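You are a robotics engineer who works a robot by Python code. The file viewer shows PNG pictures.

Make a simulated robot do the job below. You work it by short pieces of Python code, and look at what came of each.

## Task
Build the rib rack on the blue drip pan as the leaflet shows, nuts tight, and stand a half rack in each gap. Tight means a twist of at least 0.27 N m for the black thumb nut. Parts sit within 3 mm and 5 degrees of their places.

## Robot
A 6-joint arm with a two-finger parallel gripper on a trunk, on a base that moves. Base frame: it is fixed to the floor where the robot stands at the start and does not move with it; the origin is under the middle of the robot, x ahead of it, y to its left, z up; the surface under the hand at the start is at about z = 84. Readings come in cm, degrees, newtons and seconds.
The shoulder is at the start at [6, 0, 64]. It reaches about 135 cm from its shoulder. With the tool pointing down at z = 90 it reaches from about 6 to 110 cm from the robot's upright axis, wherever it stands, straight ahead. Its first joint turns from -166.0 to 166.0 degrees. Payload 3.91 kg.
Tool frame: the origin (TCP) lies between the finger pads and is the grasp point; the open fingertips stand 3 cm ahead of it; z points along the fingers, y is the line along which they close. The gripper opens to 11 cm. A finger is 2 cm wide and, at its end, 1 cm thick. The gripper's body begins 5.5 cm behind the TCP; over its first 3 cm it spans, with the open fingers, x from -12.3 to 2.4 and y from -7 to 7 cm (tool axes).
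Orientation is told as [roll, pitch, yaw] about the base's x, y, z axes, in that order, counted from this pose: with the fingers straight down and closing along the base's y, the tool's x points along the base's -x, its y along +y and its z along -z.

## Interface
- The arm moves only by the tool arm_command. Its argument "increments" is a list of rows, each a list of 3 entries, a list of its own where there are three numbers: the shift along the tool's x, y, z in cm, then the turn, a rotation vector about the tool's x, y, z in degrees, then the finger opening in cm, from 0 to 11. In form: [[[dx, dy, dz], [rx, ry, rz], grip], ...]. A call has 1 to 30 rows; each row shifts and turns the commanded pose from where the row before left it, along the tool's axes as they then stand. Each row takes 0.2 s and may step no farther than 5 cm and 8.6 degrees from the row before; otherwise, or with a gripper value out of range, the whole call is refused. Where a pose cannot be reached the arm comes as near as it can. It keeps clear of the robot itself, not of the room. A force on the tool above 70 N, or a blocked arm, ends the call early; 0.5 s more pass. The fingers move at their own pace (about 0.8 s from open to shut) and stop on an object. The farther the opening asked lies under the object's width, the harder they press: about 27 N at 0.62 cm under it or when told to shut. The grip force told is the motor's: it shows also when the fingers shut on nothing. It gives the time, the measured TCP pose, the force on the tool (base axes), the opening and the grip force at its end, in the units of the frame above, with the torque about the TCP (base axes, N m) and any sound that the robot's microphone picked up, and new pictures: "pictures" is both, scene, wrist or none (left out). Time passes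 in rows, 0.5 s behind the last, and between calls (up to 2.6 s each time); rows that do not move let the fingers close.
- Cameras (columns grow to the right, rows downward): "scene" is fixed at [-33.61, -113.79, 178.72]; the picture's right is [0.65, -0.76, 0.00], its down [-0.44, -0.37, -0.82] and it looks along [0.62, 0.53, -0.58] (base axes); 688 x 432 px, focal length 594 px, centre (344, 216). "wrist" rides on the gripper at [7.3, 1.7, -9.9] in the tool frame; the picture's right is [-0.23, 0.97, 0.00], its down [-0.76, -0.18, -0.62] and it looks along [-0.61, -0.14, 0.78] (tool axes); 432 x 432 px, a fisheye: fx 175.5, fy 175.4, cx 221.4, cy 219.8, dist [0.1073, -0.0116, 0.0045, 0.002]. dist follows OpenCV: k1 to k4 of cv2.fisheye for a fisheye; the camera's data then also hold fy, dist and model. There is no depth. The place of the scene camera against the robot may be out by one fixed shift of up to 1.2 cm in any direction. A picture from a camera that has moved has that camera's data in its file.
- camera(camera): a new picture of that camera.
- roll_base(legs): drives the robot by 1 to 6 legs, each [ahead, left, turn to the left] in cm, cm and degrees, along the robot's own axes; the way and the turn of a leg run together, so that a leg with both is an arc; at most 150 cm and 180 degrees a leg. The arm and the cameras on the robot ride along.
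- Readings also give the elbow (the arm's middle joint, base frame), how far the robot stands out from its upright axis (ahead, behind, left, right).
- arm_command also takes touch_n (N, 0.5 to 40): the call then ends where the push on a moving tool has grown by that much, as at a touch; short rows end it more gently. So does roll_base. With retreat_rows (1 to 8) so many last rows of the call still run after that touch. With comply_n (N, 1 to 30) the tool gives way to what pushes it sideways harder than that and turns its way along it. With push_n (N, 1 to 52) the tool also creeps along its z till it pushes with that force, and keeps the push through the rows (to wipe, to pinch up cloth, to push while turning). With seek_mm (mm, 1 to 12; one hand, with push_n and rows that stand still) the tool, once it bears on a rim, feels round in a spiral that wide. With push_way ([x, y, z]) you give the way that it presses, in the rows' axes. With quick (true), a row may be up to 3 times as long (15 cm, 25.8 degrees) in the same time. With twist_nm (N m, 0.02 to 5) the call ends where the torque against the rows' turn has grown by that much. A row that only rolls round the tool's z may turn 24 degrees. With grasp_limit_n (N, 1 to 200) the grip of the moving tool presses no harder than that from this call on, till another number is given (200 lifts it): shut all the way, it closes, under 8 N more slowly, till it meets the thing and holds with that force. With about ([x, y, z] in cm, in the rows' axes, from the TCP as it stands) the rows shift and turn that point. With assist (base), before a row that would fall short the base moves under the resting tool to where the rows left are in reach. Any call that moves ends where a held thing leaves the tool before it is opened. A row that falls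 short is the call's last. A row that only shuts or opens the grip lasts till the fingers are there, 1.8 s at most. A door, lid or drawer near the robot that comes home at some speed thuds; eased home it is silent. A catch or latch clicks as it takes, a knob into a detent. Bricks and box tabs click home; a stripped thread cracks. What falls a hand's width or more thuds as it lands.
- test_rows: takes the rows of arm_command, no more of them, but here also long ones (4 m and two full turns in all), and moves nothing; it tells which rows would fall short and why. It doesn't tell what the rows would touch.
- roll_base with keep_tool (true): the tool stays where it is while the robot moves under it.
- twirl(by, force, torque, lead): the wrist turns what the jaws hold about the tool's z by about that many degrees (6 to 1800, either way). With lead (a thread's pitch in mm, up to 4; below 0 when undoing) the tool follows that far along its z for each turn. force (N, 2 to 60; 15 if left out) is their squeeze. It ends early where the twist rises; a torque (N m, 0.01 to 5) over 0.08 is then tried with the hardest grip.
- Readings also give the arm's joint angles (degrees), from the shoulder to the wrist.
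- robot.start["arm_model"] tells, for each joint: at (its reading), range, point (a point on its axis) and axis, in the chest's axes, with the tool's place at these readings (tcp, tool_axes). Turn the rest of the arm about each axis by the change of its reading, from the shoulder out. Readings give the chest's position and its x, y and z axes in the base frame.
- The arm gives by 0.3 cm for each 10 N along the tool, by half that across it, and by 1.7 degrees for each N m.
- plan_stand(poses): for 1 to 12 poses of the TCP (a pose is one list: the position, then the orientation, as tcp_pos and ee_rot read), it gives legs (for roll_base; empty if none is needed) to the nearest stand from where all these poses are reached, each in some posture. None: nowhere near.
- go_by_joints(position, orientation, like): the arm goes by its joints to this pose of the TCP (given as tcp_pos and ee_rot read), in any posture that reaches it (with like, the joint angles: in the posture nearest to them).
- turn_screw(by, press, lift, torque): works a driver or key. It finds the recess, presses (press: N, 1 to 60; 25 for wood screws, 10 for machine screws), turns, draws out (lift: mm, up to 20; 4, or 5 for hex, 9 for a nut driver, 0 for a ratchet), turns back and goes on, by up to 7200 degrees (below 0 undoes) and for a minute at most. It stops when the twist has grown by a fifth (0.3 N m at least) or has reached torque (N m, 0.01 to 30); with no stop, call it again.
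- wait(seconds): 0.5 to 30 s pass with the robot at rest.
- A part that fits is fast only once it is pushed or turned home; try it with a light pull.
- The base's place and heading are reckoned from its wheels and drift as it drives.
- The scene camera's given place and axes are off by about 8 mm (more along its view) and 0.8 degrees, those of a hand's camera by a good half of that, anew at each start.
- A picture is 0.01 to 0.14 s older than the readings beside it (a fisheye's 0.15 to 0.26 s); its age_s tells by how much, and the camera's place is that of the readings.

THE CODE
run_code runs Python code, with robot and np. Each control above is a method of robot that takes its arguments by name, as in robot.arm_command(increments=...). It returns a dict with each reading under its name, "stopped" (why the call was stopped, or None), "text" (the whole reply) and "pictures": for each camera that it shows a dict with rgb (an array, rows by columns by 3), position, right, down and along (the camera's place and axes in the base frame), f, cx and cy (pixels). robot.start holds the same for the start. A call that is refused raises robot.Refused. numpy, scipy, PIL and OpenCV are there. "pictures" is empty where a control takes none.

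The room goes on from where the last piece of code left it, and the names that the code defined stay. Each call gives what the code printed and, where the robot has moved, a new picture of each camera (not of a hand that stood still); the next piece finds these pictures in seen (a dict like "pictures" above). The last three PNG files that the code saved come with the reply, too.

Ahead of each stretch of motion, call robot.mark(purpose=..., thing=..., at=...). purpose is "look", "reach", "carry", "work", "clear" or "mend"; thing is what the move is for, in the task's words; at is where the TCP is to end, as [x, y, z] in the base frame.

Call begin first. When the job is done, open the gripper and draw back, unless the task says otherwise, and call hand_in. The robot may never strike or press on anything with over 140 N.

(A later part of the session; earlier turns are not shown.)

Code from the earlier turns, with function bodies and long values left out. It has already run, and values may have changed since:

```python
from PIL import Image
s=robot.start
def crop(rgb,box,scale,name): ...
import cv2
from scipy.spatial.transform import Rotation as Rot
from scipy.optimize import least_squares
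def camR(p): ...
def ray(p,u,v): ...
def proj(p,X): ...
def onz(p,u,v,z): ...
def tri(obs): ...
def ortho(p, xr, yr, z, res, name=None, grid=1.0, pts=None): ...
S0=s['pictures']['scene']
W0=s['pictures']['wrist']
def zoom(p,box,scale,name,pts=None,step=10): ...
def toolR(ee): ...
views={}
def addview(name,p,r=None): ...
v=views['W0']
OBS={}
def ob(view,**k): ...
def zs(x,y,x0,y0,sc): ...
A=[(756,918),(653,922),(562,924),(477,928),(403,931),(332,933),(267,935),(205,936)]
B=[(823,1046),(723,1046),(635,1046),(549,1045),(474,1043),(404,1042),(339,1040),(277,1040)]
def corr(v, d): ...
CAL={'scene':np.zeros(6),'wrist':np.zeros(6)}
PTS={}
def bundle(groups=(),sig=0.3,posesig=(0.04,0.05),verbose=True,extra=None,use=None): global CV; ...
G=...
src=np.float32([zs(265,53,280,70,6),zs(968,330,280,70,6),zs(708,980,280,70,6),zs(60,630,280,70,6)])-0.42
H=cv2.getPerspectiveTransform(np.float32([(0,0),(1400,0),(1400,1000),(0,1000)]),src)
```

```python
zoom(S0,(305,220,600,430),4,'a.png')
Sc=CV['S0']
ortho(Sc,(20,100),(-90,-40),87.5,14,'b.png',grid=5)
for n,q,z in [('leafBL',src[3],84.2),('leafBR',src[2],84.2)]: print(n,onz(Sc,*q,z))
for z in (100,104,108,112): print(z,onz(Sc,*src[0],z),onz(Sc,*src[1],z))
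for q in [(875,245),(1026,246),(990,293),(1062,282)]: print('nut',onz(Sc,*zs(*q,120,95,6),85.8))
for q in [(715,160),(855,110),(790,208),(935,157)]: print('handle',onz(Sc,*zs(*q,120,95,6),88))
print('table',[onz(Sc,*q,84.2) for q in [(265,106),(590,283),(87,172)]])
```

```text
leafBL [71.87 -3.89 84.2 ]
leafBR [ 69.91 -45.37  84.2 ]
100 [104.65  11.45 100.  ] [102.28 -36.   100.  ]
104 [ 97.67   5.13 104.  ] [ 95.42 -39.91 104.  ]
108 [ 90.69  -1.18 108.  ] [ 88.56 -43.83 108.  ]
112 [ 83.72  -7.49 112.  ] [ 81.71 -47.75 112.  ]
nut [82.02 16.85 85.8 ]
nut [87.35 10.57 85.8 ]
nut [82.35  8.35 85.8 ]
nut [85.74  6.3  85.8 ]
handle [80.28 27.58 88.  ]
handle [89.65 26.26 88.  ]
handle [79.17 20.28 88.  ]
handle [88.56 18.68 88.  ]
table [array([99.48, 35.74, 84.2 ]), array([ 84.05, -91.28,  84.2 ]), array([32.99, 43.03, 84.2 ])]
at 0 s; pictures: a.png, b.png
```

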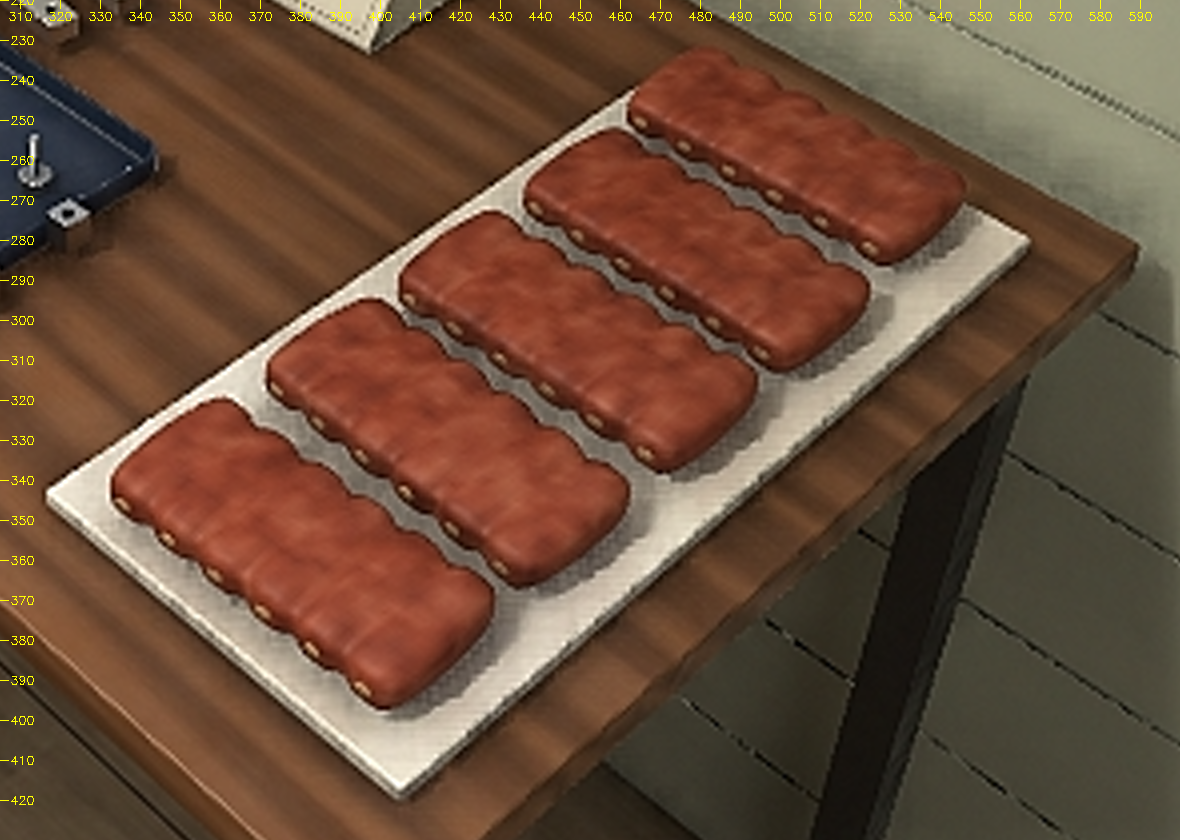

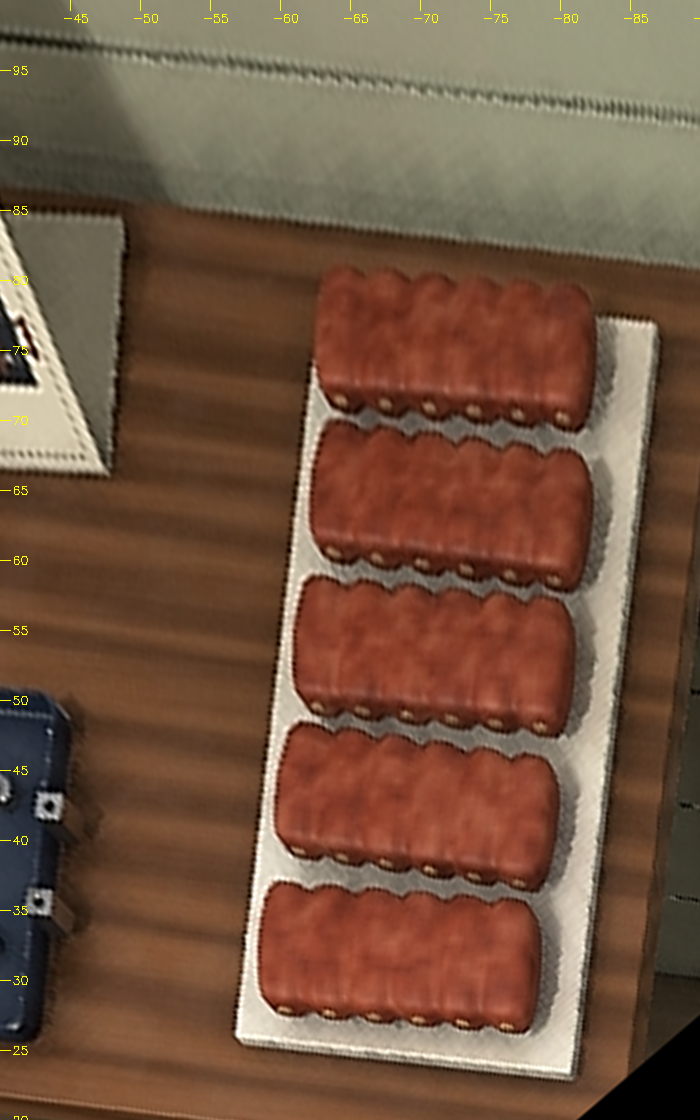

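```python
from scipy.spatial.transform import Slerp
ST={'p':np.array(s['tcp_pos'],float),'R':toolR(s['ee_rot']),'g':11.0,'r':s}
def Ry(yaw,roll=0,pitch=0): return toolR([roll,pitch,yaw])
def eeof(R): return Rot.from_matrix(R@np.diag([-1.,1,-1])).as_euler('xyz',degrees=True)
def mkrows(wps,step=4.2,rstep=7.5,ease=True,p0=None,R0=None,g0=None,blend=True):
    # wps: list of (pos,R or None,grip or None); corners are rounded, ends eased
    P=[ST['p'] if p0 is None else p0];Rs=[ST['R'] if R0 is None else R0];Gs=[ST['g'] if g0 is None else g0]
    for w in wps:
        P.append(np.array(w[0],float));Rs.append(Rs[-1] if len(w)<2 or w[1] is None else w[1]);Gs.append(Gs[-1] if len(w)<3 or w[2] is None else w[2])
    L=[max(np.linalg.norm(P[i+1]-P[i])/step,np.degrees(Rot.from_matrix(Rs[i].T@Rs[i+1]).magnitude())/rstep,1e-3) for i in range(len(wps))]
    T=np.concatenate([[0],np.cumsum(L)]); tot=T[-1]
    if ease and tot>1.0:
        n=int(np.ceil(tot+1.0)); w=np.ones(n); w[0]=w[-1]=0.5
    else:
        n=max(1,int(np.ceil(tot-1e-6))); w=np.ones(n)
    ts=np.cumsum(w)/w.sum()*tot; ts[-1]=tot
    sl=Slerp(T,Rot.from_matrix(np.array(Rs))); P=np.array(P)
    pp=np.array([[np.interp(t,T,P[:,k]) for k in range(3)] for t in ts]); RR=sl(np.clip(ts,0,tot)).as_matrix()
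    rows=[];p,R=P[0],Rs[0]
    for t,q,Q in zip(ts,pp,RR):
        j=min(np.searchsorted(T,t-1e-9),len(Gs)-1)
        rows.append([(R.T@(q-p)).tolist(),Rot.from_matrix(R.T@Q).as_rotvec(degrees=True).tolist(),float(Gs[max(j,1)])]);p,R=q,Q
    return rows,P[-1],Rs[-1],Gs[-1]
def show(r):
    print('t',r['time'],'tcp',r['tcp_pos'],'rot',r['ee_rot'],'F',r['wrist_force'],'T',r['torque'],'gap',r['finger_gap'],'gf',r['grasp_force'],'stop',r['stopped'])
    known=('time','tcp_pos','ee_rot','wrist_force','torque','finger_gap','grasp_force','joint angles','elbow','robot x','stands out','chest')
    for l in r['text'].split('\n'):
        if l.strip() and not l.startswith(known): print('   >',l)
def sync(r):
    ST['p']=np.array(r['tcp_pos'],float);ST['R']=toolR(r['ee_rot']);ST['r']=r
def go(wps,step=4.2,rstep=7.5,ease=True,tail=0,**k):
    rows,p,R,g=mkrows(wps,step,rstep,ease)
    rows+=[[[0,0,0],[0,0,0],g]]*tail
    assert len(rows)<=30,len(rows)
    r=robot.arm_command(increments=rows,**k); show(r)
    ST['g']=g; ST['r']=r
    if r['stopped'] or any(x in k for x in('push_n','comply_n','about')): sync(r)
    else:
        ST['p'],ST['R']=p,R
        print('   err',np.array(r['tcp_pos'])-p,Rot.from_matrix(toolR(r['ee_rot'])@R.T).as_rotvec(degrees=True),'joints',r['joint angles'])
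    return r
def snap(name,cam='wrist'):
    q=robot.camera(camera=cam); p=q['pictures'][cam]
    v=addview(name,p,ST['r'] if cam=='wrist' else None)
    if cam=='wrist':
        v['cmd']=(ST['p'].copy(),ST['R'].copy())
        print(name,'cam in tool',v['R'].T@(v['position']-v['tcp']),'rel cmd',ST['R'].T@(v['position']-ST['p']))
    return v
robot.mark(purpose='reach',thing='near rail',at=[60.3,-14.0,88.3])
r=go([((54,8,107),Ry(-80),11)])
v=snap('W1')
print(robot.camera(camera='wrist')['text'])
zoom(v,(0,0,432,300),2.8,'a.png',step=20)
```

```text
t 3.2 tcp [54.19, 7.82, 106.97] rot [0.1, 0.0, -80.0] F [-0.1, -0.2, 0.2] T [0.0, -0.01, -0.03] gap 11.02 gf 0.1 stop None
   > joints allow a turn about the tool's z of: [80.0, -260.0]
   err [ 0.19 -0.18 -0.03] [ 0.02 -0.1   0.  ] joints [-9.2, -10.5, 0.0, 100.6, 0.1, 89.6, 89.2]
W1 cam in tool [ 7.42  1.58 -9.88] rel cmd [ 7.21  1.72 -9.85]
taken
at 3 s; pictures: scene, wrist, a.png
```

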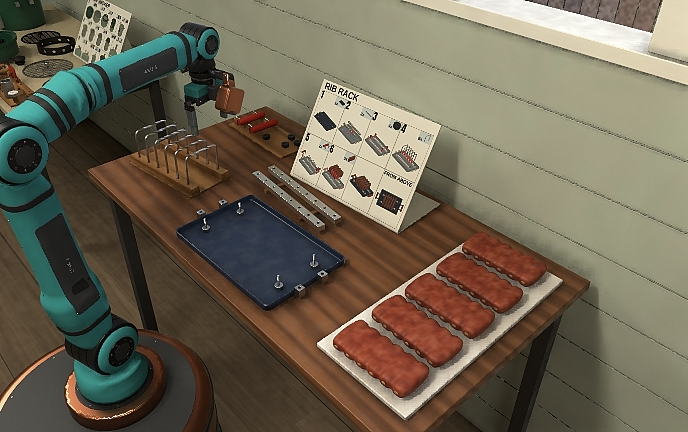

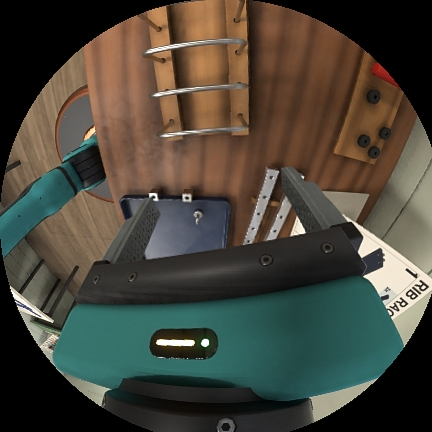

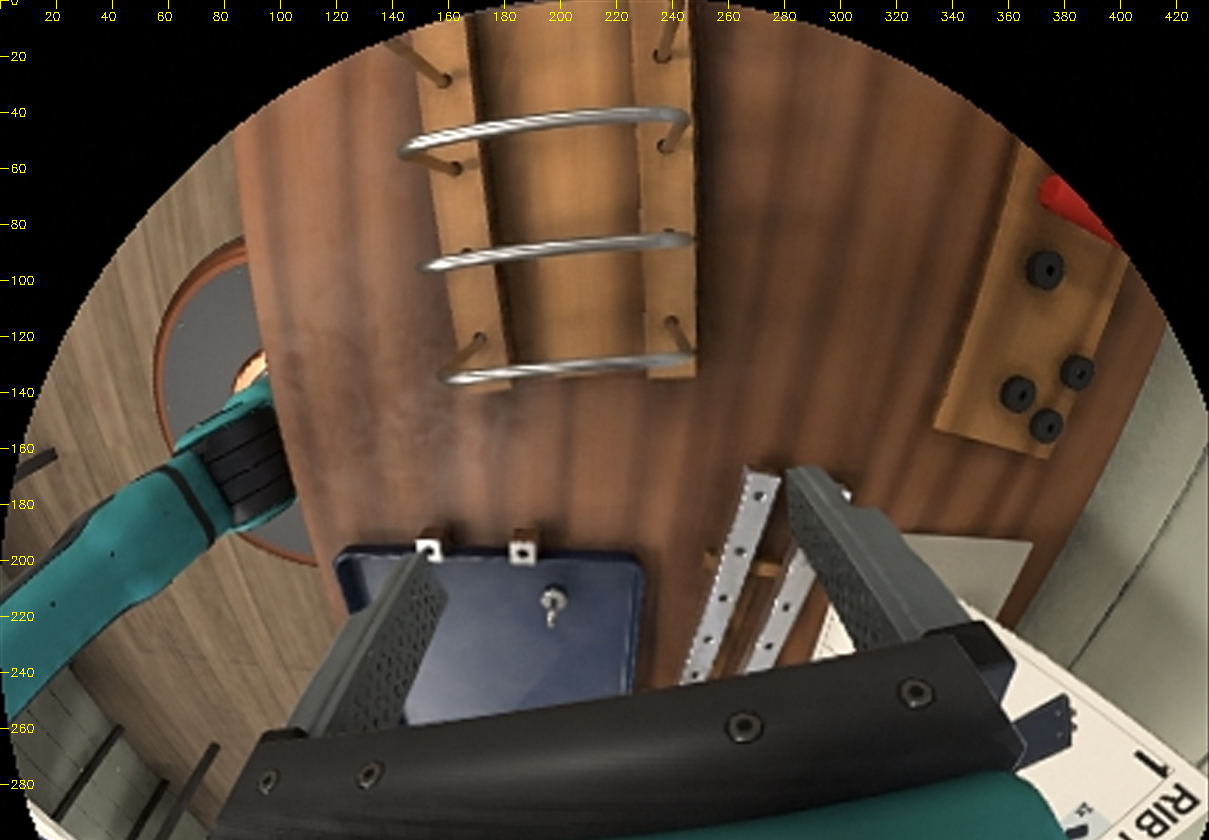

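```python
def cv(name): 
    v=views[name]; return corr(v,CAL[v['kind']])
def darkc(v,uv,r=3.0,it=3,bright=False):
    g=v['rgb'].astype(float).mean(2)
    if bright: g=255-g
    u=np.array(uv,float)
    for _ in range(it):
        o=np.arange(-r,r+.01,0.25); X,Y=np.meshgrid(o,o); m=np.hypot(X,Y)<=r
        P=cv2.remap(g.astype(np.float32),(X+u[0]).astype(np.float32),(Y+u[1]).astype(np.float32),cv2.INTER_CUBIC)
        lo=P[m].min(); hi=np.percentile(P[m],75); w=np.clip(lo+0.7*(hi-lo)-P,0,None)*m
        if w.sum()<=0: break
        u=u+[(w*X).sum()/w.sum(),(w*Y).sum()/w.sum()]
    return u
def auto(view,names,r=3.0,**k):
    c=cv(view)
    for n in names:
        u0=proj(c,PTS[n]); u=darkc(c,u0,r,**k); OBS[(view,n)]=u; print(n,u,u-u0)
def sheet(view,name,names=None,half=9,sc=9):
    c=cv(view); ns=names or [n for v,n in OBS if v==view]; tiles=[]
    for n in ns:
        u=OBS[(view,n)] if (view,n) in OBS else proj(c,PTS[n]); M=np.array([[1/sc,0,u[0]-half],[0,1/sc,u[1]-half]])
        o=np.ascontiguousarray(cv2.warpAffine(c['rgb'],M,(2*half*sc,2*half*sc),flags=cv2.INTER_CUBIC|cv2.WARP_INVERSE_MAP))
        cv2.drawMarker(o,(half*sc,half*sc),(0,255,0),cv2.MARKER_CROSS,9,1); cv2.putText(o,n,(2,12),0,0.45,(255,255,0),1)
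        if n in PTS:
            q=(proj(c,PTS[n])-u+half)*sc; cv2.drawMarker(o,(int(round(q[0])),int(round(q[1]))),(255,0,255),cv2.MARKER_TILTED_CROSS,7,1)
        tiles.append(o)
    k=max(1,1200//(2*half*sc))
    while len(tiles)%k: tiles.append(np.zeros_like(tiles[0]))
    Image.fromarray(np.vstack([np.hstack(tiles[i:i+k]) for i in range(0,len(tiles),k)])).save(name)
auto('W1',['A0','A1','A2','A3','A4','B2','B3','kLf'],r=2.8)
zoom(views['W1'],(140,0,260,140),7,'a.png',pts=[proj(cv('W1'),PTS[n]) for n in PTS])
zoom(views['W1'],(140,160,300,260),7,'b.png',pts=[proj(cv('W1'),PTS[n]) for n in PTS])
zoom(views['W1'],(330,55,410,170),8,'c.png')
```

```text
A0 [270.68 176.95] [-1.22 -2.8 ]
A1 [264.05 196.7 ] [-1.27 -2.48]
A2 [258.07 213.51] [-1.51 -2.21]
A3 [252.48 228.24] [-1.68 -1.9 ]
A4 [249.7 244.4] [-0.08  1.39]
B2 [280.61 216.76] [-1.72 -1.81]
B3 [274.47 230.68] [-1.23 -2.03]
kLf [189.11 203.46] [0.36 2.91]
at 3 s; pictures: a.png, b.png, c.png
```

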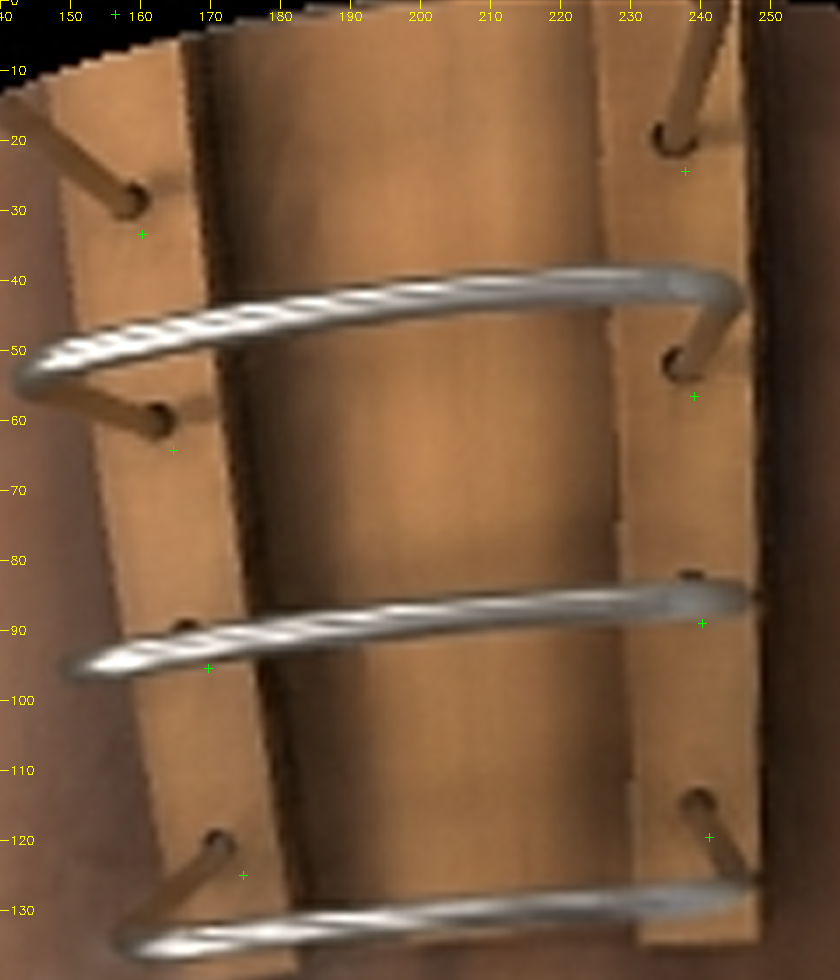

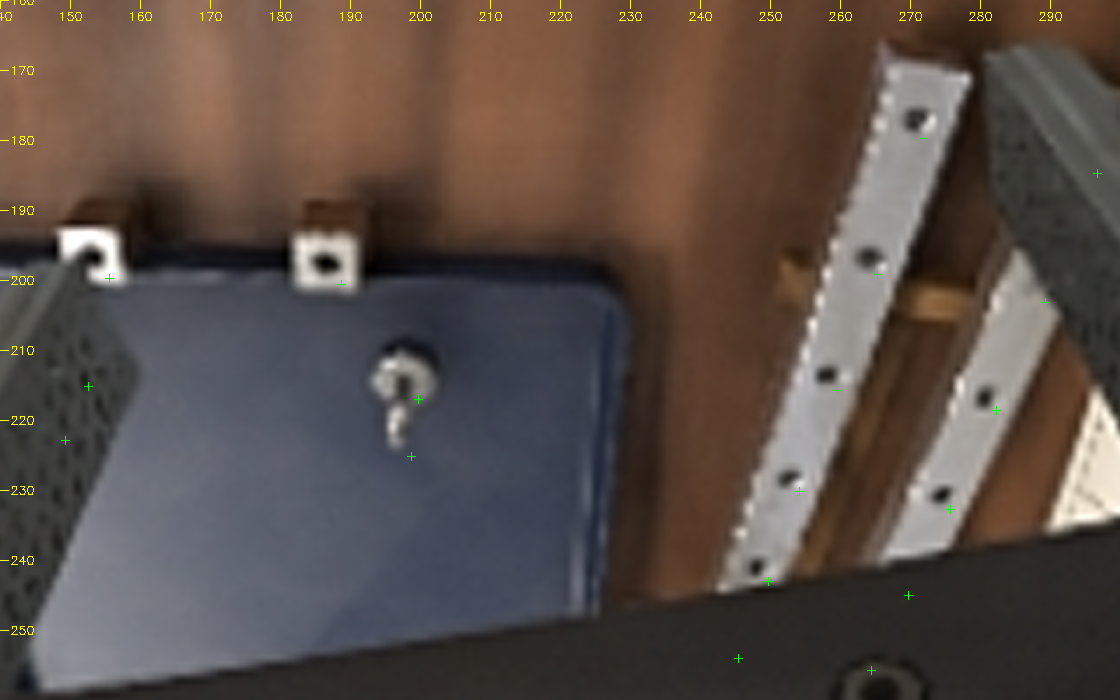

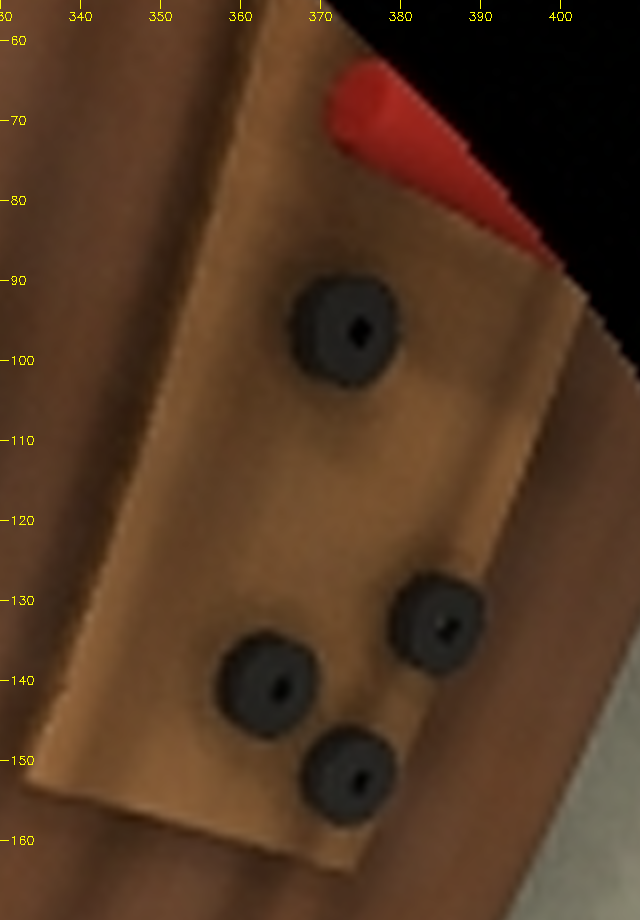

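```python
ob('W1',hn2=zs(129,201,140,0,7),hn3=zs(155,421,140,0,7),hn5=zs(218,846,140,0,7),hf2=zs(675,137,140,0,7),hf3=zs(683,364,140,0,7),hf5=zs(697,803,140,0,7),
   kLf=zs(326,263,140,160,7),kLn=zs(91,258,140,160,7),bLf=zs(404,380,140,160,7),tLf=zs(396,440,140,160,7),
   A0=zs(920,120,140,160,7),A1=zs(871,259,140,160,7),A2=zs(828,376,140,160,7),A3=zs(791,480,140,160,7),A4=zs(757,568,140,160,7),B2=zs(986,398,140,160,7),B3=zs(942,495,140,160,7),
   n0=zs(360,331,330,55,8),n1=zs(449,628,330,55,8),n2=zs(281,688,330,55,8),n3=zs(360,780,330,55,8))
ob('S0',n0=zs(875,239,120,95,6),n1=zs(1026,240,120,95,6),n2=zs(990,288,120,95,6),n3=zs(1063,277,120,95,6))
G.append(['n0','n1','n2','n3'])
bundle(G,verbose=2)
```

```text
scene [-0.79 -0.86  0.07  0.83 -0.36  0.51] [0.78 0.61 1.02 0.17 0.22 0.19]
wrist [ 0.51 -0.04  0.05  0.1  -0.18 -0.02] [0.14 0.23 0.28 0.15 0.18 0.21]
 pose W0 [0.002, 0.004, -0.011, -0.002, 0.033, -0.06]
 pose W1 [0.003, -0.004, 0.011, 0.004, -0.038, 0.06]
S0 n 44 rms 0.15 worst hf0 0.86
W0 n 32 rms 0.17 worst hn5 1.08
W1 n 21 rms 0.14 worst hn5 0.39
A0 [63.73  1.28 86.88] [0.21 0.19 0.42]
A1 [62.78 -3.06 86.88] [0.21 0.21 0.42]
A2 [61.88 -7.23 86.88] [0.22 0.23 0.42]
A3 [ 60.97 -11.39  86.89] [0.23 0.26 0.42]
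A4 [ 60.12 -15.55  86.88] [0.24 0.28 0.42]
A5 [ 59.24 -19.69  86.88] [0.25 0.31 0.42]
A6 [ 58.33 -23.85  86.88] [0.27 0.34 0.42]
A7 [ 57.35 -28.15  86.88] [0.28 0.36 0.42]
B0 [68.93  0.11 86.88] [0.25 0.22 0.42]
B1 [68.08 -4.21 86.88] [0.25 0.24 0.42]
B2 [67.13 -8.35 86.88] [0.25 0.25 0.42]
B3 [ 66.24 -12.5   86.88] [0.26 0.27 0.42]
B4 [ 65.35 -16.69  86.88] [0.27 0.3  0.42]
B5 [ 64.46 -20.84  86.88] [0.28 0.32 0.42]
B6 [ 63.55 -25.01  86.88] [0.29 0.35 0.42]
B7 [ 62.66 -29.3   86.88] [0.3  0.37 0.42]
bLf [48.71 -7.56 85.77] [0.17 0.22 0.42]
bLn [37.89 -6.37 85.78] [0.15 0.23 0.42]
bRf [ 45.64 -37.53  85.78] [0.31 0.42 0.42]
bRn [ 34.79 -36.37  85.78] [0.29 0.41 0.42]
hf0 [57.58 35.87 86.84] [0.16 0.15 0.42]
hf1 [57.6  31.17 86.84] [0.16 0.13 0.42]
hf2 [57.69 26.42 86.84] [0.15 0.11 0.42]
hf3 [57.7  21.73 86.83] [0.15 0.11 0.42]
hf4 [57.71 16.98 86.84] [0.16 0.13 0.42]
hf5 [57.8  12.37 86.84] [0.16 0.13 0.42]
hn0 [46.6  35.7  86.84] [0.11 0.12 0.42]
hn1 [46.64 31.03 86.83] [0.1  0.1  0.42]
hn2 [46.76 26.29 86.83] [0.09 0.08 0.42]
hn3 [46.8  21.6  86.84] [0.09 0.08 0.42]
hn4 [46.95 16.92 86.83] [0.1  0.1  0.42]
hn5 [46.92 12.25 86.83] [0.11 0.11 0.42]
kLf [47.27 -2.29 87.1 ] [0.15 0.19 0.42]
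kLn [40.38 -1.59 87.1 ] [0.13 0.19 0.42]
kRf [ 43.09 -42.49  87.1 ] [0.32 0.45 0.42]
kRn [ 36.22 -41.75  87.1 ] [0.31 0.45 0.42]
n0 [82.55 17.57 86.21] [0.31 0.21 0.43]
n1 [87.78 11.21 86.21] [0.35 0.24 0.43]
n2 [82.78  9.05 86.2 ] [0.32 0.23 0.43]
n3 [86.29  6.97 86.2 ] [0.35 0.25 0.43]
tLf [48.7  -7.71 88.49] [0.17 0.23 0.41]
tLn [37.86 -6.47 88.49] [0.18 0.26 0.42]
tRf [ 45.78 -37.41  88.49] [0.31 0.42 0.42]
tRn [ 34.92 -36.34  88.49] [0.29 0.42 0.42]
at 3 s; pictures: none, as the robot has not moved
```

```python
r=go([((55.5,-20,103),Ry(-100),11)])
v=snap('W2')
zoom(v,(20,0,432,300),3,'a.png',step=20,pts=[proj(cv('W2'),PTS[n]) for n in PTS])
```

```text
t 5.9 tcp [55.71, -20.18, 102.71] rot [0.1, 0.0, -100.1] F [-0.3, 0.2, 0.1] T [0.01, -0.01, 0.02] gap 11.02 gf 0.1 stop None
   > joints allow a turn about the tool's z of: [90.0, -250.0]
   err [ 0.21 -0.18 -0.29] [-0.02 -0.1  -0.1 ] joints [22.1, -6.0, 0.0, 100.8, 0.1, 85.0, 77.8]
W2 cam in tool [ 7.43  1.68 -9.98] rel cmd [ 7.28  1.91 -9.69]
at 6 s; pictures: scene, wrist, a.png
```

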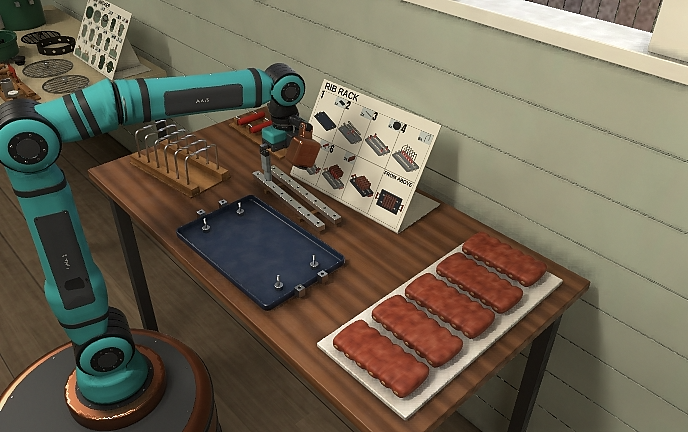

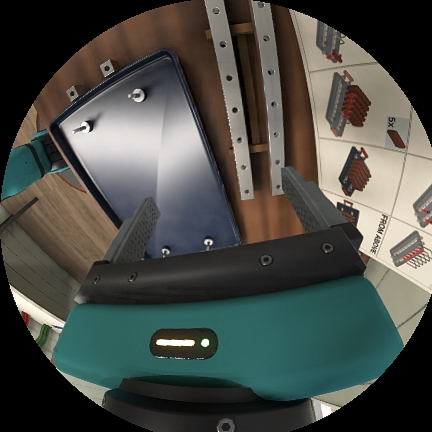

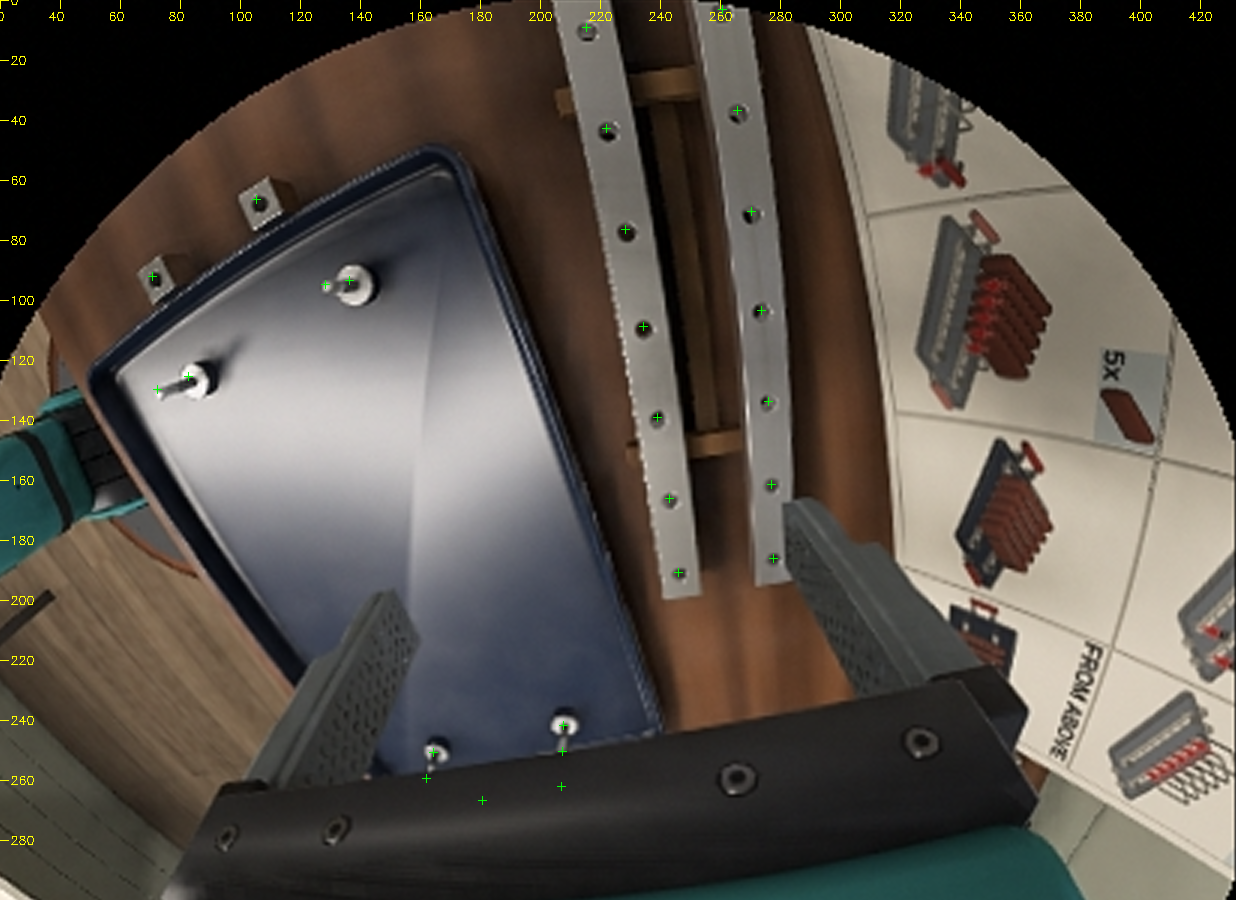

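```python
v=views['W2']
zoom(v,(200,0,290,105),9,'a.png')
zoom(v,(220,100,290,205),9,'b.png')
def plane(p,O,ex,ey,w,h,res,name=None):
    a,b=np.meshgrid(np.arange(0,w,1/res),np.arange(0,h,1/res))
    uv=proj(p,np.array(O)+a[...,None]*np.array(ex)+b[...,None]*np.array(ey)).astype(np.float32)
    im=cv2.remap(p['rgb'],uv[...,0],uv[...,1],cv2.INTER_CUBIC)
    if name: Image.fromarray(im).save(name)
    return im
Sc=cv('S0')
BL=onz(Sc,*src[3],84.3);BR=onz(Sc,*src[2],84.3); ex=(BR-BL)/np.linalg.norm(BR-BL)
d=ray(Sc,*src[0]); t=-((Sc['position']-BL)@ex)/(d@ex); TL=Sc['position']+t*d; print(BL,BR,TL)
ey=(BL-TL)/np.linalg.norm(BL-TL)
plane(cv('W2'),TL,ex,ey,np.linalg.norm(BR-BL),np.linalg.norm(BL-TL),34,'c.png');
```

```text
[72.22 -3.26 84.3 ] [ 70.27 -44.74  84.3 ] [ 87.2   -3.97 110.35]
at 6 s; pictures: a.png, b.png, c.png
```

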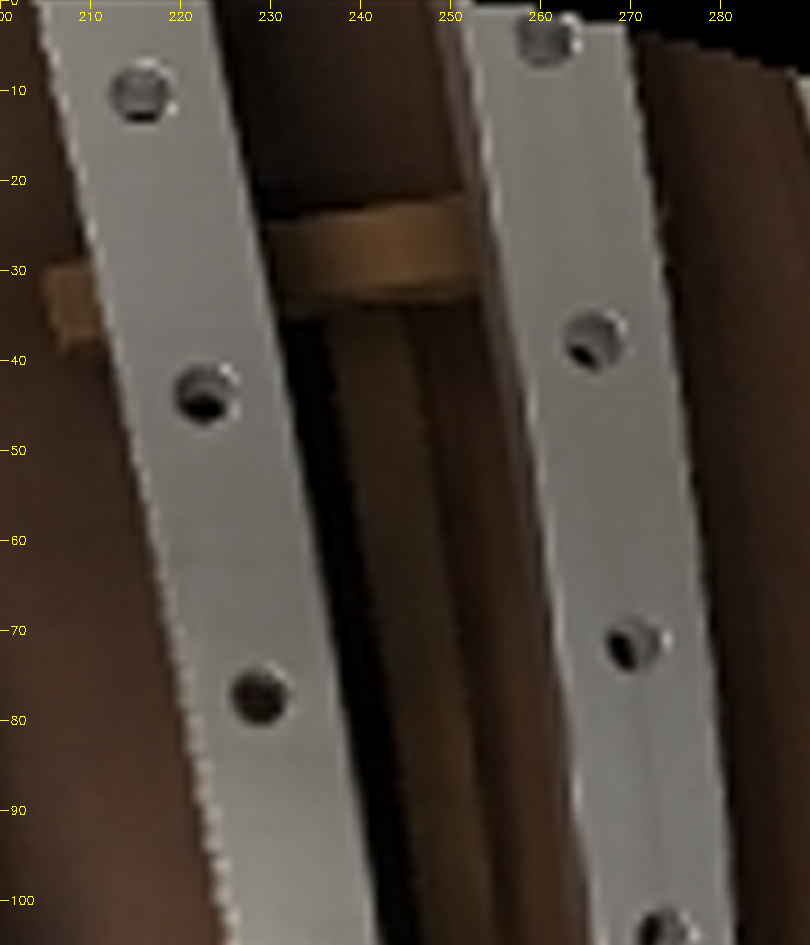

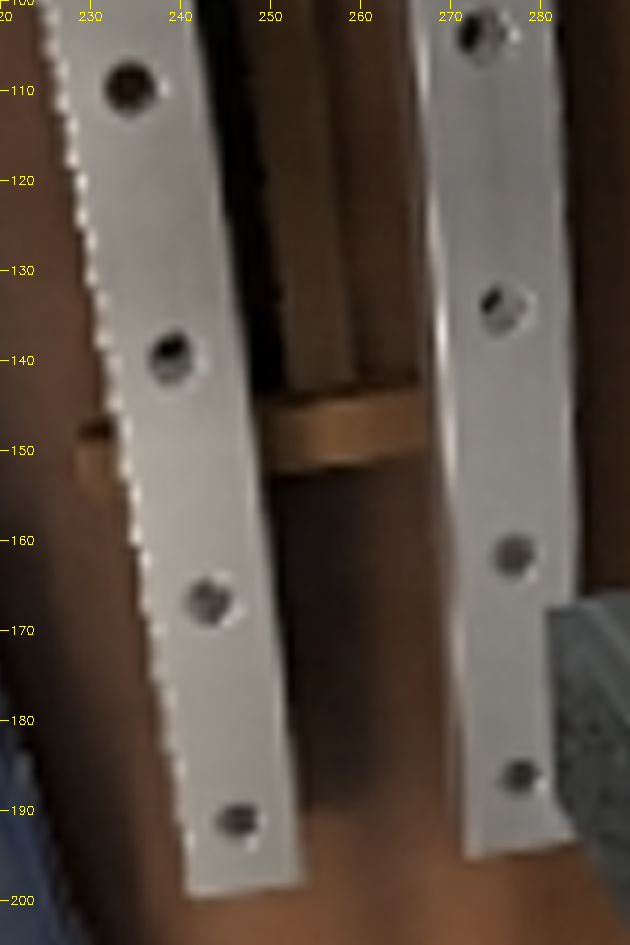

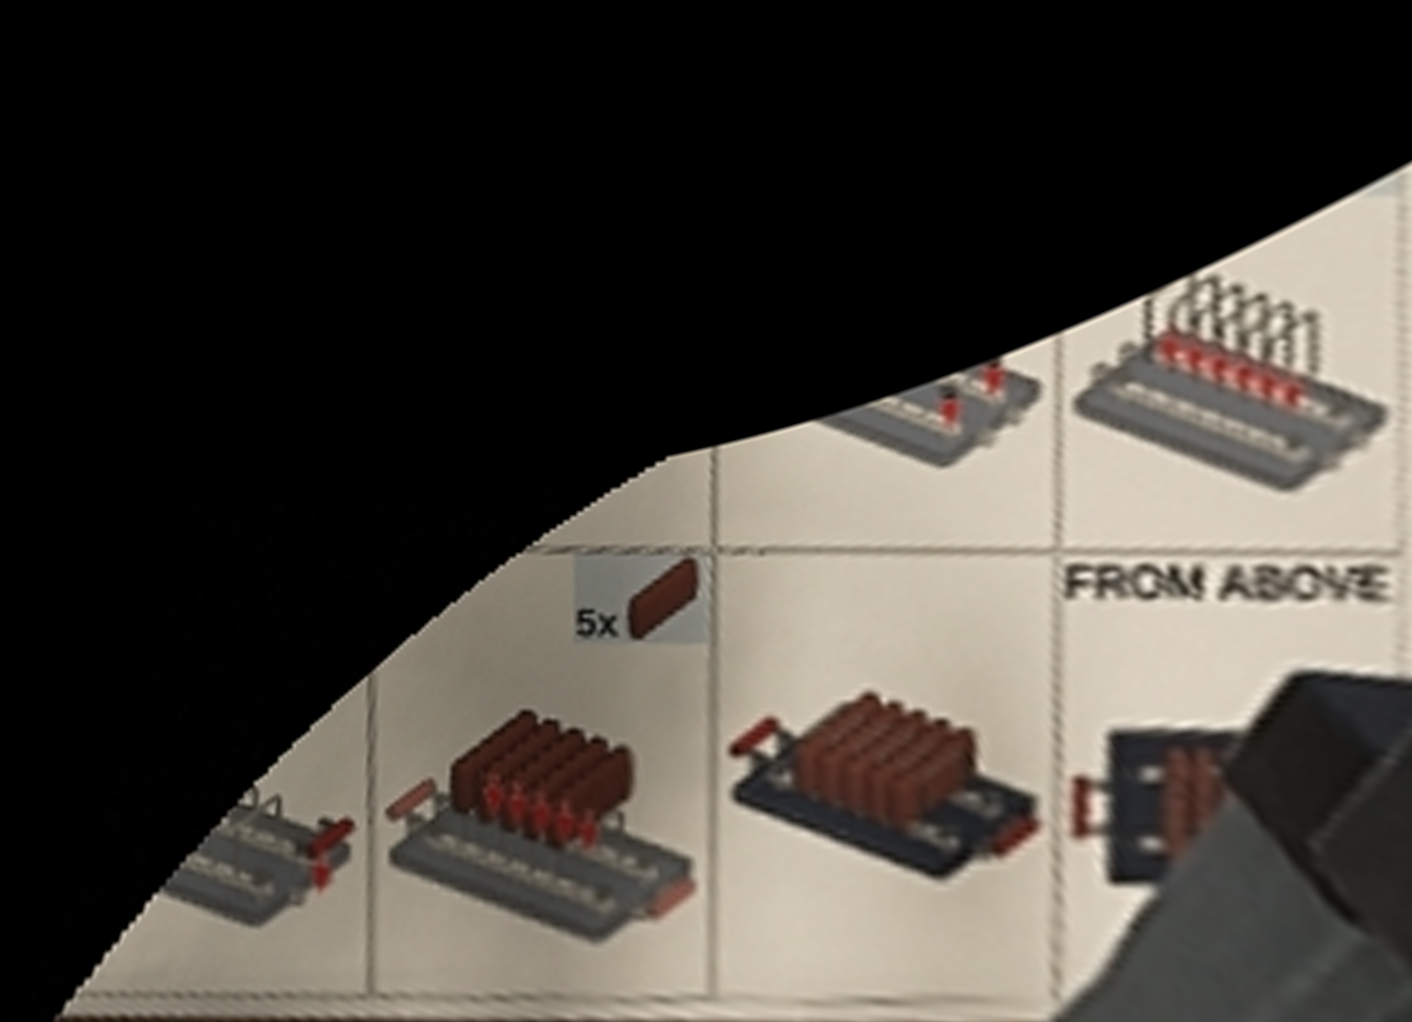

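```python
for i,q in enumerate([(141,94),(203,394),(259,696)]): ob('W2',**{'A%d'%i:zs(*q,200,0,9)})
for i,q in enumerate([(546,40),(594,341),(633,644)]): ob('W2',**{'B%d'%i:zs(*q,200,0,9)})
for i,q in enumerate([(130,88),(171,358),(209,602),(238,821)]): ob('W2',**{'A%d'%(i+4-1+0):zs(*q,220,100,9)})
for i,q in enumerate([(484,36),(503,308),(514,555),(520,776)]): ob('W2',**{'B%d'%(i+3):zs(*q,220,100,9)})
c=cv('W2')
for n in ['A%d'%i for i in range(8)]+['B%d'%i for i in range(8)]: print(n,proj(c,PTS[n]),OBS.get(('W2',n)))
zoom(v,(60,55,160,145),11,'a.png')
zoom(v,(150,228,225,265),14,'b.png')
```

```text
A0 [207.84 -24.91] [215.67  10.44]
A1 [215.22   9.03] [222.56  43.78]
A2 [222.04  42.57] [228.78  77.33]
A3 [228.31  76.24] [234.44 109.78]
A4 [234.31 108.73] [239.   139.78]
A5 [239.13 138.9 ] [243.22 166.89]
A6 [242.98 166.12] [246.44 191.22]
A7 [245.9  190.67] None
B0 [253.67 -31.05] [260.67   4.44]
B1 [260.77   2.95] [266.    37.89]
B2 [265.73  36.64] [270.33  71.56]
B3 [270.24  70.32] [273.78 104.  ]
B4 [273.6 103.3] [275.89 134.22]
B5 [275.84 133.66] [277.11 161.67]
B6 [277.02 161.19] [277.78 186.22]
B7 [277.81 185.86] None
at 6 s; pictures: a.png, b.png
```

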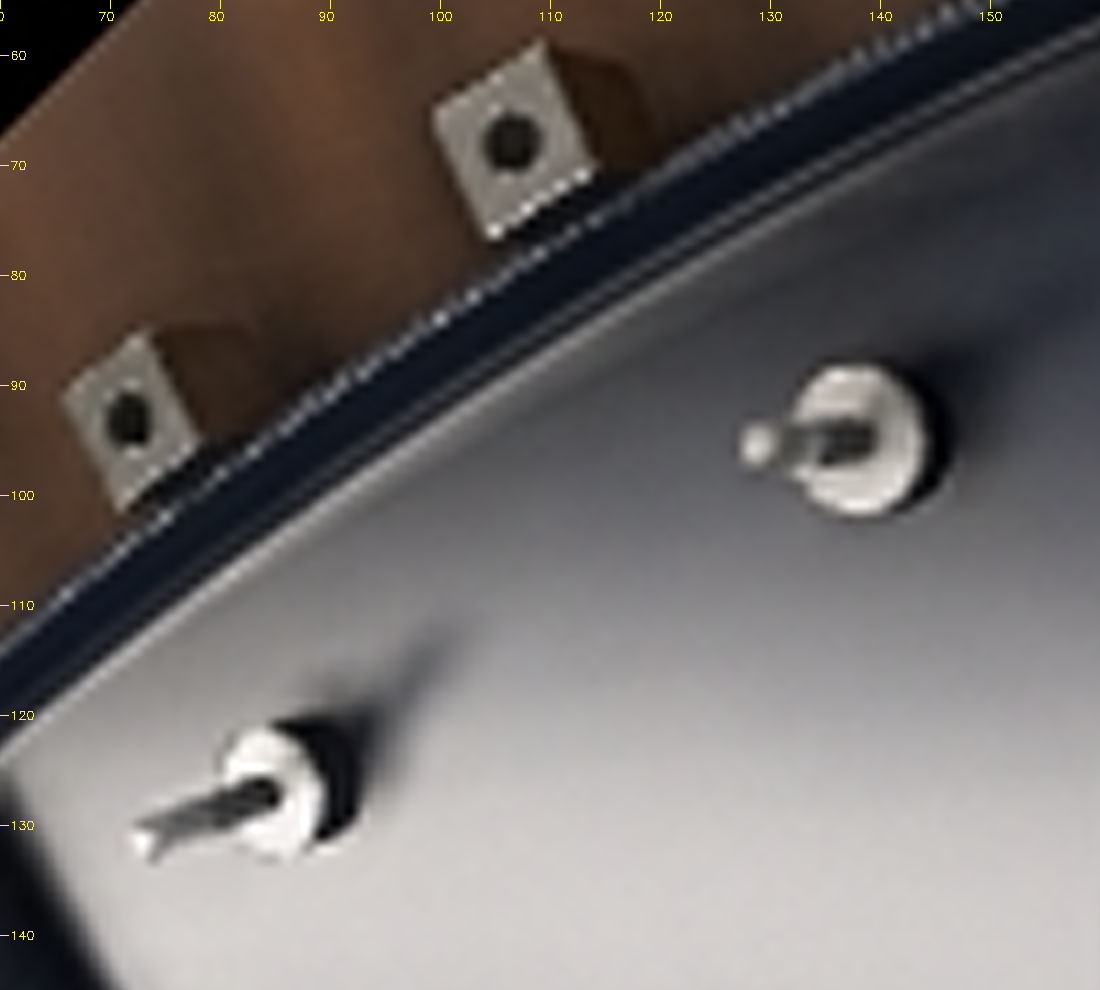

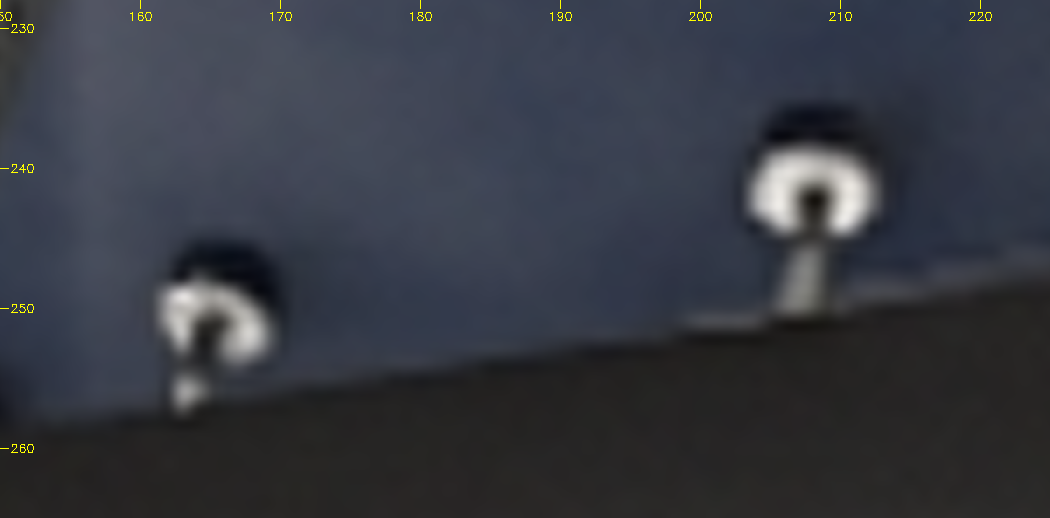

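```python
for L in 'AB':
    for i in range(6,-1,-1): OBS[('W2',L+str(i+1))]=OBS.pop(('W2',L+str(i)))
ob('W2',kLf=zs(512,141,60,55,11),kLn=zs(129,420,60,55,11),bLf=zs(857,440,60,55,11),bLn=zs(271,792,60,55,11),tLf=zs(759,445,60,55,11),tLn=zs(146,842,60,55,11),
   bRf=zs(814,194,150,228,14),bRn=zs(215,324,150,228,14))
def ex1(X,x):
    r=[]
    for a in('Lf','Ln','Rf','Rn'): r+=list((X['t'+a]-X['b'+a])[:2]/0.02)
    d=lambda a,b:np.linalg.norm(X[a]-X[b])
    L=(d('A0','A7')+d('B0','B7'))/2
    r+=[(d('bLf','bRf')-L)/0.02,(d('bLn','bRn')-L)/0.02,(d('A0','A7')-d('B0','B7'))/0.02,(d('bLf','bLn')-d('bRf','bRn'))/0.01,(d('bLf','bRn')-d('bLn','bRf'))/0.01]
    return r
bundle(G,verbose=2,extra=ex1,posesig=(0.06,0.08))
def ang(a,b): 
    d=PTS[a]-PTS[b]; return np.degrees(np.arctan2(d[1],d[0]))-90,np.linalg.norm(d)
for a,b in [('A0','A7'),('B0','B7'),('A1','A6'),('bLf','bRf'),('bLn','bRn'),('bLf','bLn')]: print(a,b,ang(a,b))
def totool(v,X): return v['R'].T@(X-v['tcp'])
zoom(v,(120,155,330,260),6,'a.png')
```

```text
scene [-0.54 -0.12 -0.4   0.65 -0.34  0.52] [0.53 0.44 0.64 0.12 0.17 0.14]
wrist [ 0.55  0.06  0.09 -0.02 -0.13 -0.07] [0.14 0.23 0.28 0.1  0.14 0.16]
 pose W0 [0.01, 0.005, -0.019, -0.015, 0.024, -0.073]
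 pose W1 [0.005, 0.001, 0.042, 0.026, -0.06, 0.115]
 pose W2 [-0.002, -0.004, -0.018, -0.012, 0.026, -0.031]
S0 n 44 rms 0.18 worst hf0 0.88
W0 n 32 rms 0.17 worst hn5 1.10
W1 n 21 rms 0.15 worst hn5 0.41
W2 n 22 rms 0.09 worst tLn 0.32
A0 [63.79  1.11 86.72] [0.15 0.13 0.37]
A1 [62.84 -3.21 86.72] [0.15 0.13 0.37]
A2 [61.93 -7.39 86.71] [0.15 0.14 0.37]
A3 [ 61.01 -11.57  86.72] [0.15 0.15 0.37]
A4 [ 60.13 -15.75  86.71] [0.16 0.16 0.37]
A5 [ 59.21 -19.91  86.71] [0.16 0.17 0.37]
A6 [ 58.32 -24.11  86.72] [0.17 0.18 0.37]
A7 [ 57.37 -28.4   86.72] [0.18 0.2  0.37]
B0 [69.01 -0.02 86.71] [0.18 0.15 0.37]
B1 [68.13 -4.36 86.71] [0.17 0.15 0.37]
B2 [67.21 -8.52 86.72] [0.17 0.15 0.37]
B3 [ 66.3  -12.7   86.72] [0.17 0.16 0.37]
B4 [ 65.41 -16.88  86.71] [0.18 0.17 0.37]
B5 [ 64.5  -21.04  86.71] [0.18 0.18 0.37]
B6 [ 63.58 -25.24  86.71] [0.19 0.19 0.37]
B7 [ 62.67 -29.54  86.72] [0.2  0.21 0.37]
bLf [48.7  -7.82 85.55] [0.11 0.12 0.37]
bLn [37.79 -6.7  85.55] [0.1  0.11 0.37]
bRf [ 45.61 -37.86  85.55] [0.19 0.22 0.37]
bRn [ 34.7  -36.74  85.55] [0.18 0.21 0.37]
hf0 [57.66 35.9  86.69] [0.15 0.15 0.37]
hf1 [57.67 31.18 86.69] [0.14 0.14 0.37]
hf2 [57.75 26.4  86.69] [0.13 0.12 0.37]
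hf3 [57.75 21.69 86.68] [0.13 0.11 0.37]
hf4 [57.77 16.92 86.69] [0.13 0.12 0.37]
hf5 [57.84 12.28 86.69] [0.13 0.11 0.37]
hn0 [46.63 35.74 86.68] [0.12 0.13 0.37]
hn1 [46.66 31.05 86.68] [0.11 0.12 0.37]
hn2 [46.76 26.28 86.68] [0.1  0.1  0.37]
hn3 [46.79 21.56 86.69] [0.1  0.1  0.37]
hn4 [46.96 16.85 86.68] [0.1  0.1  0.37]
hn5 [46.91 12.16 86.68] [0.1  0.09 0.37]
kLf [47.26 -2.46 86.93] [0.1  0.1  0.37]
kLn [40.31 -1.76 86.93] [0.09 0.1  0.37]
kRf [ 42.97 -42.87  86.93] [0.22 0.25 0.37]
kRn [ 36.09 -42.14  86.93] [0.22 0.25 0.37]
n0 [82.67 17.5  86.12] [0.23 0.18 0.38]
n1 [87.9  11.11 86.12] [0.25 0.2  0.38]
n2 [82.88  8.95 86.12] [0.22 0.18 0.38]
n3 [86.4   6.86 86.12] [0.24 0.19 0.38]
tLf [48.7  -7.83 88.38] [0.11 0.12 0.37]
tLn [37.78 -6.71 88.38] [0.1  0.11 0.37]
tRf [ 45.61 -37.86  88.38] [0.19 0.22 0.37]
tRn [ 34.7  -36.74  88.38] [0.18 0.21 0.37]
A0 A7 (np.float64(-12.26774355770884), np.float64(30.200483397662072))
B0 B7 (np.float64(-12.119960203359042), np.float64(30.198282287543567))
A1 A6 (np.float64(-12.189507923551389), np.float64(21.381024382931884))
bLf bRf (np.float64(-5.869183700540162), np.float64(30.196644304837292))
bLn bRn (np.float64(-5.867601522253736), np.float64(30.197875815526366))
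bLf bLn (np.float64(-95.86993187964366), np.float64(10.970897468448396))
at 6 s; pictures: a.png
```

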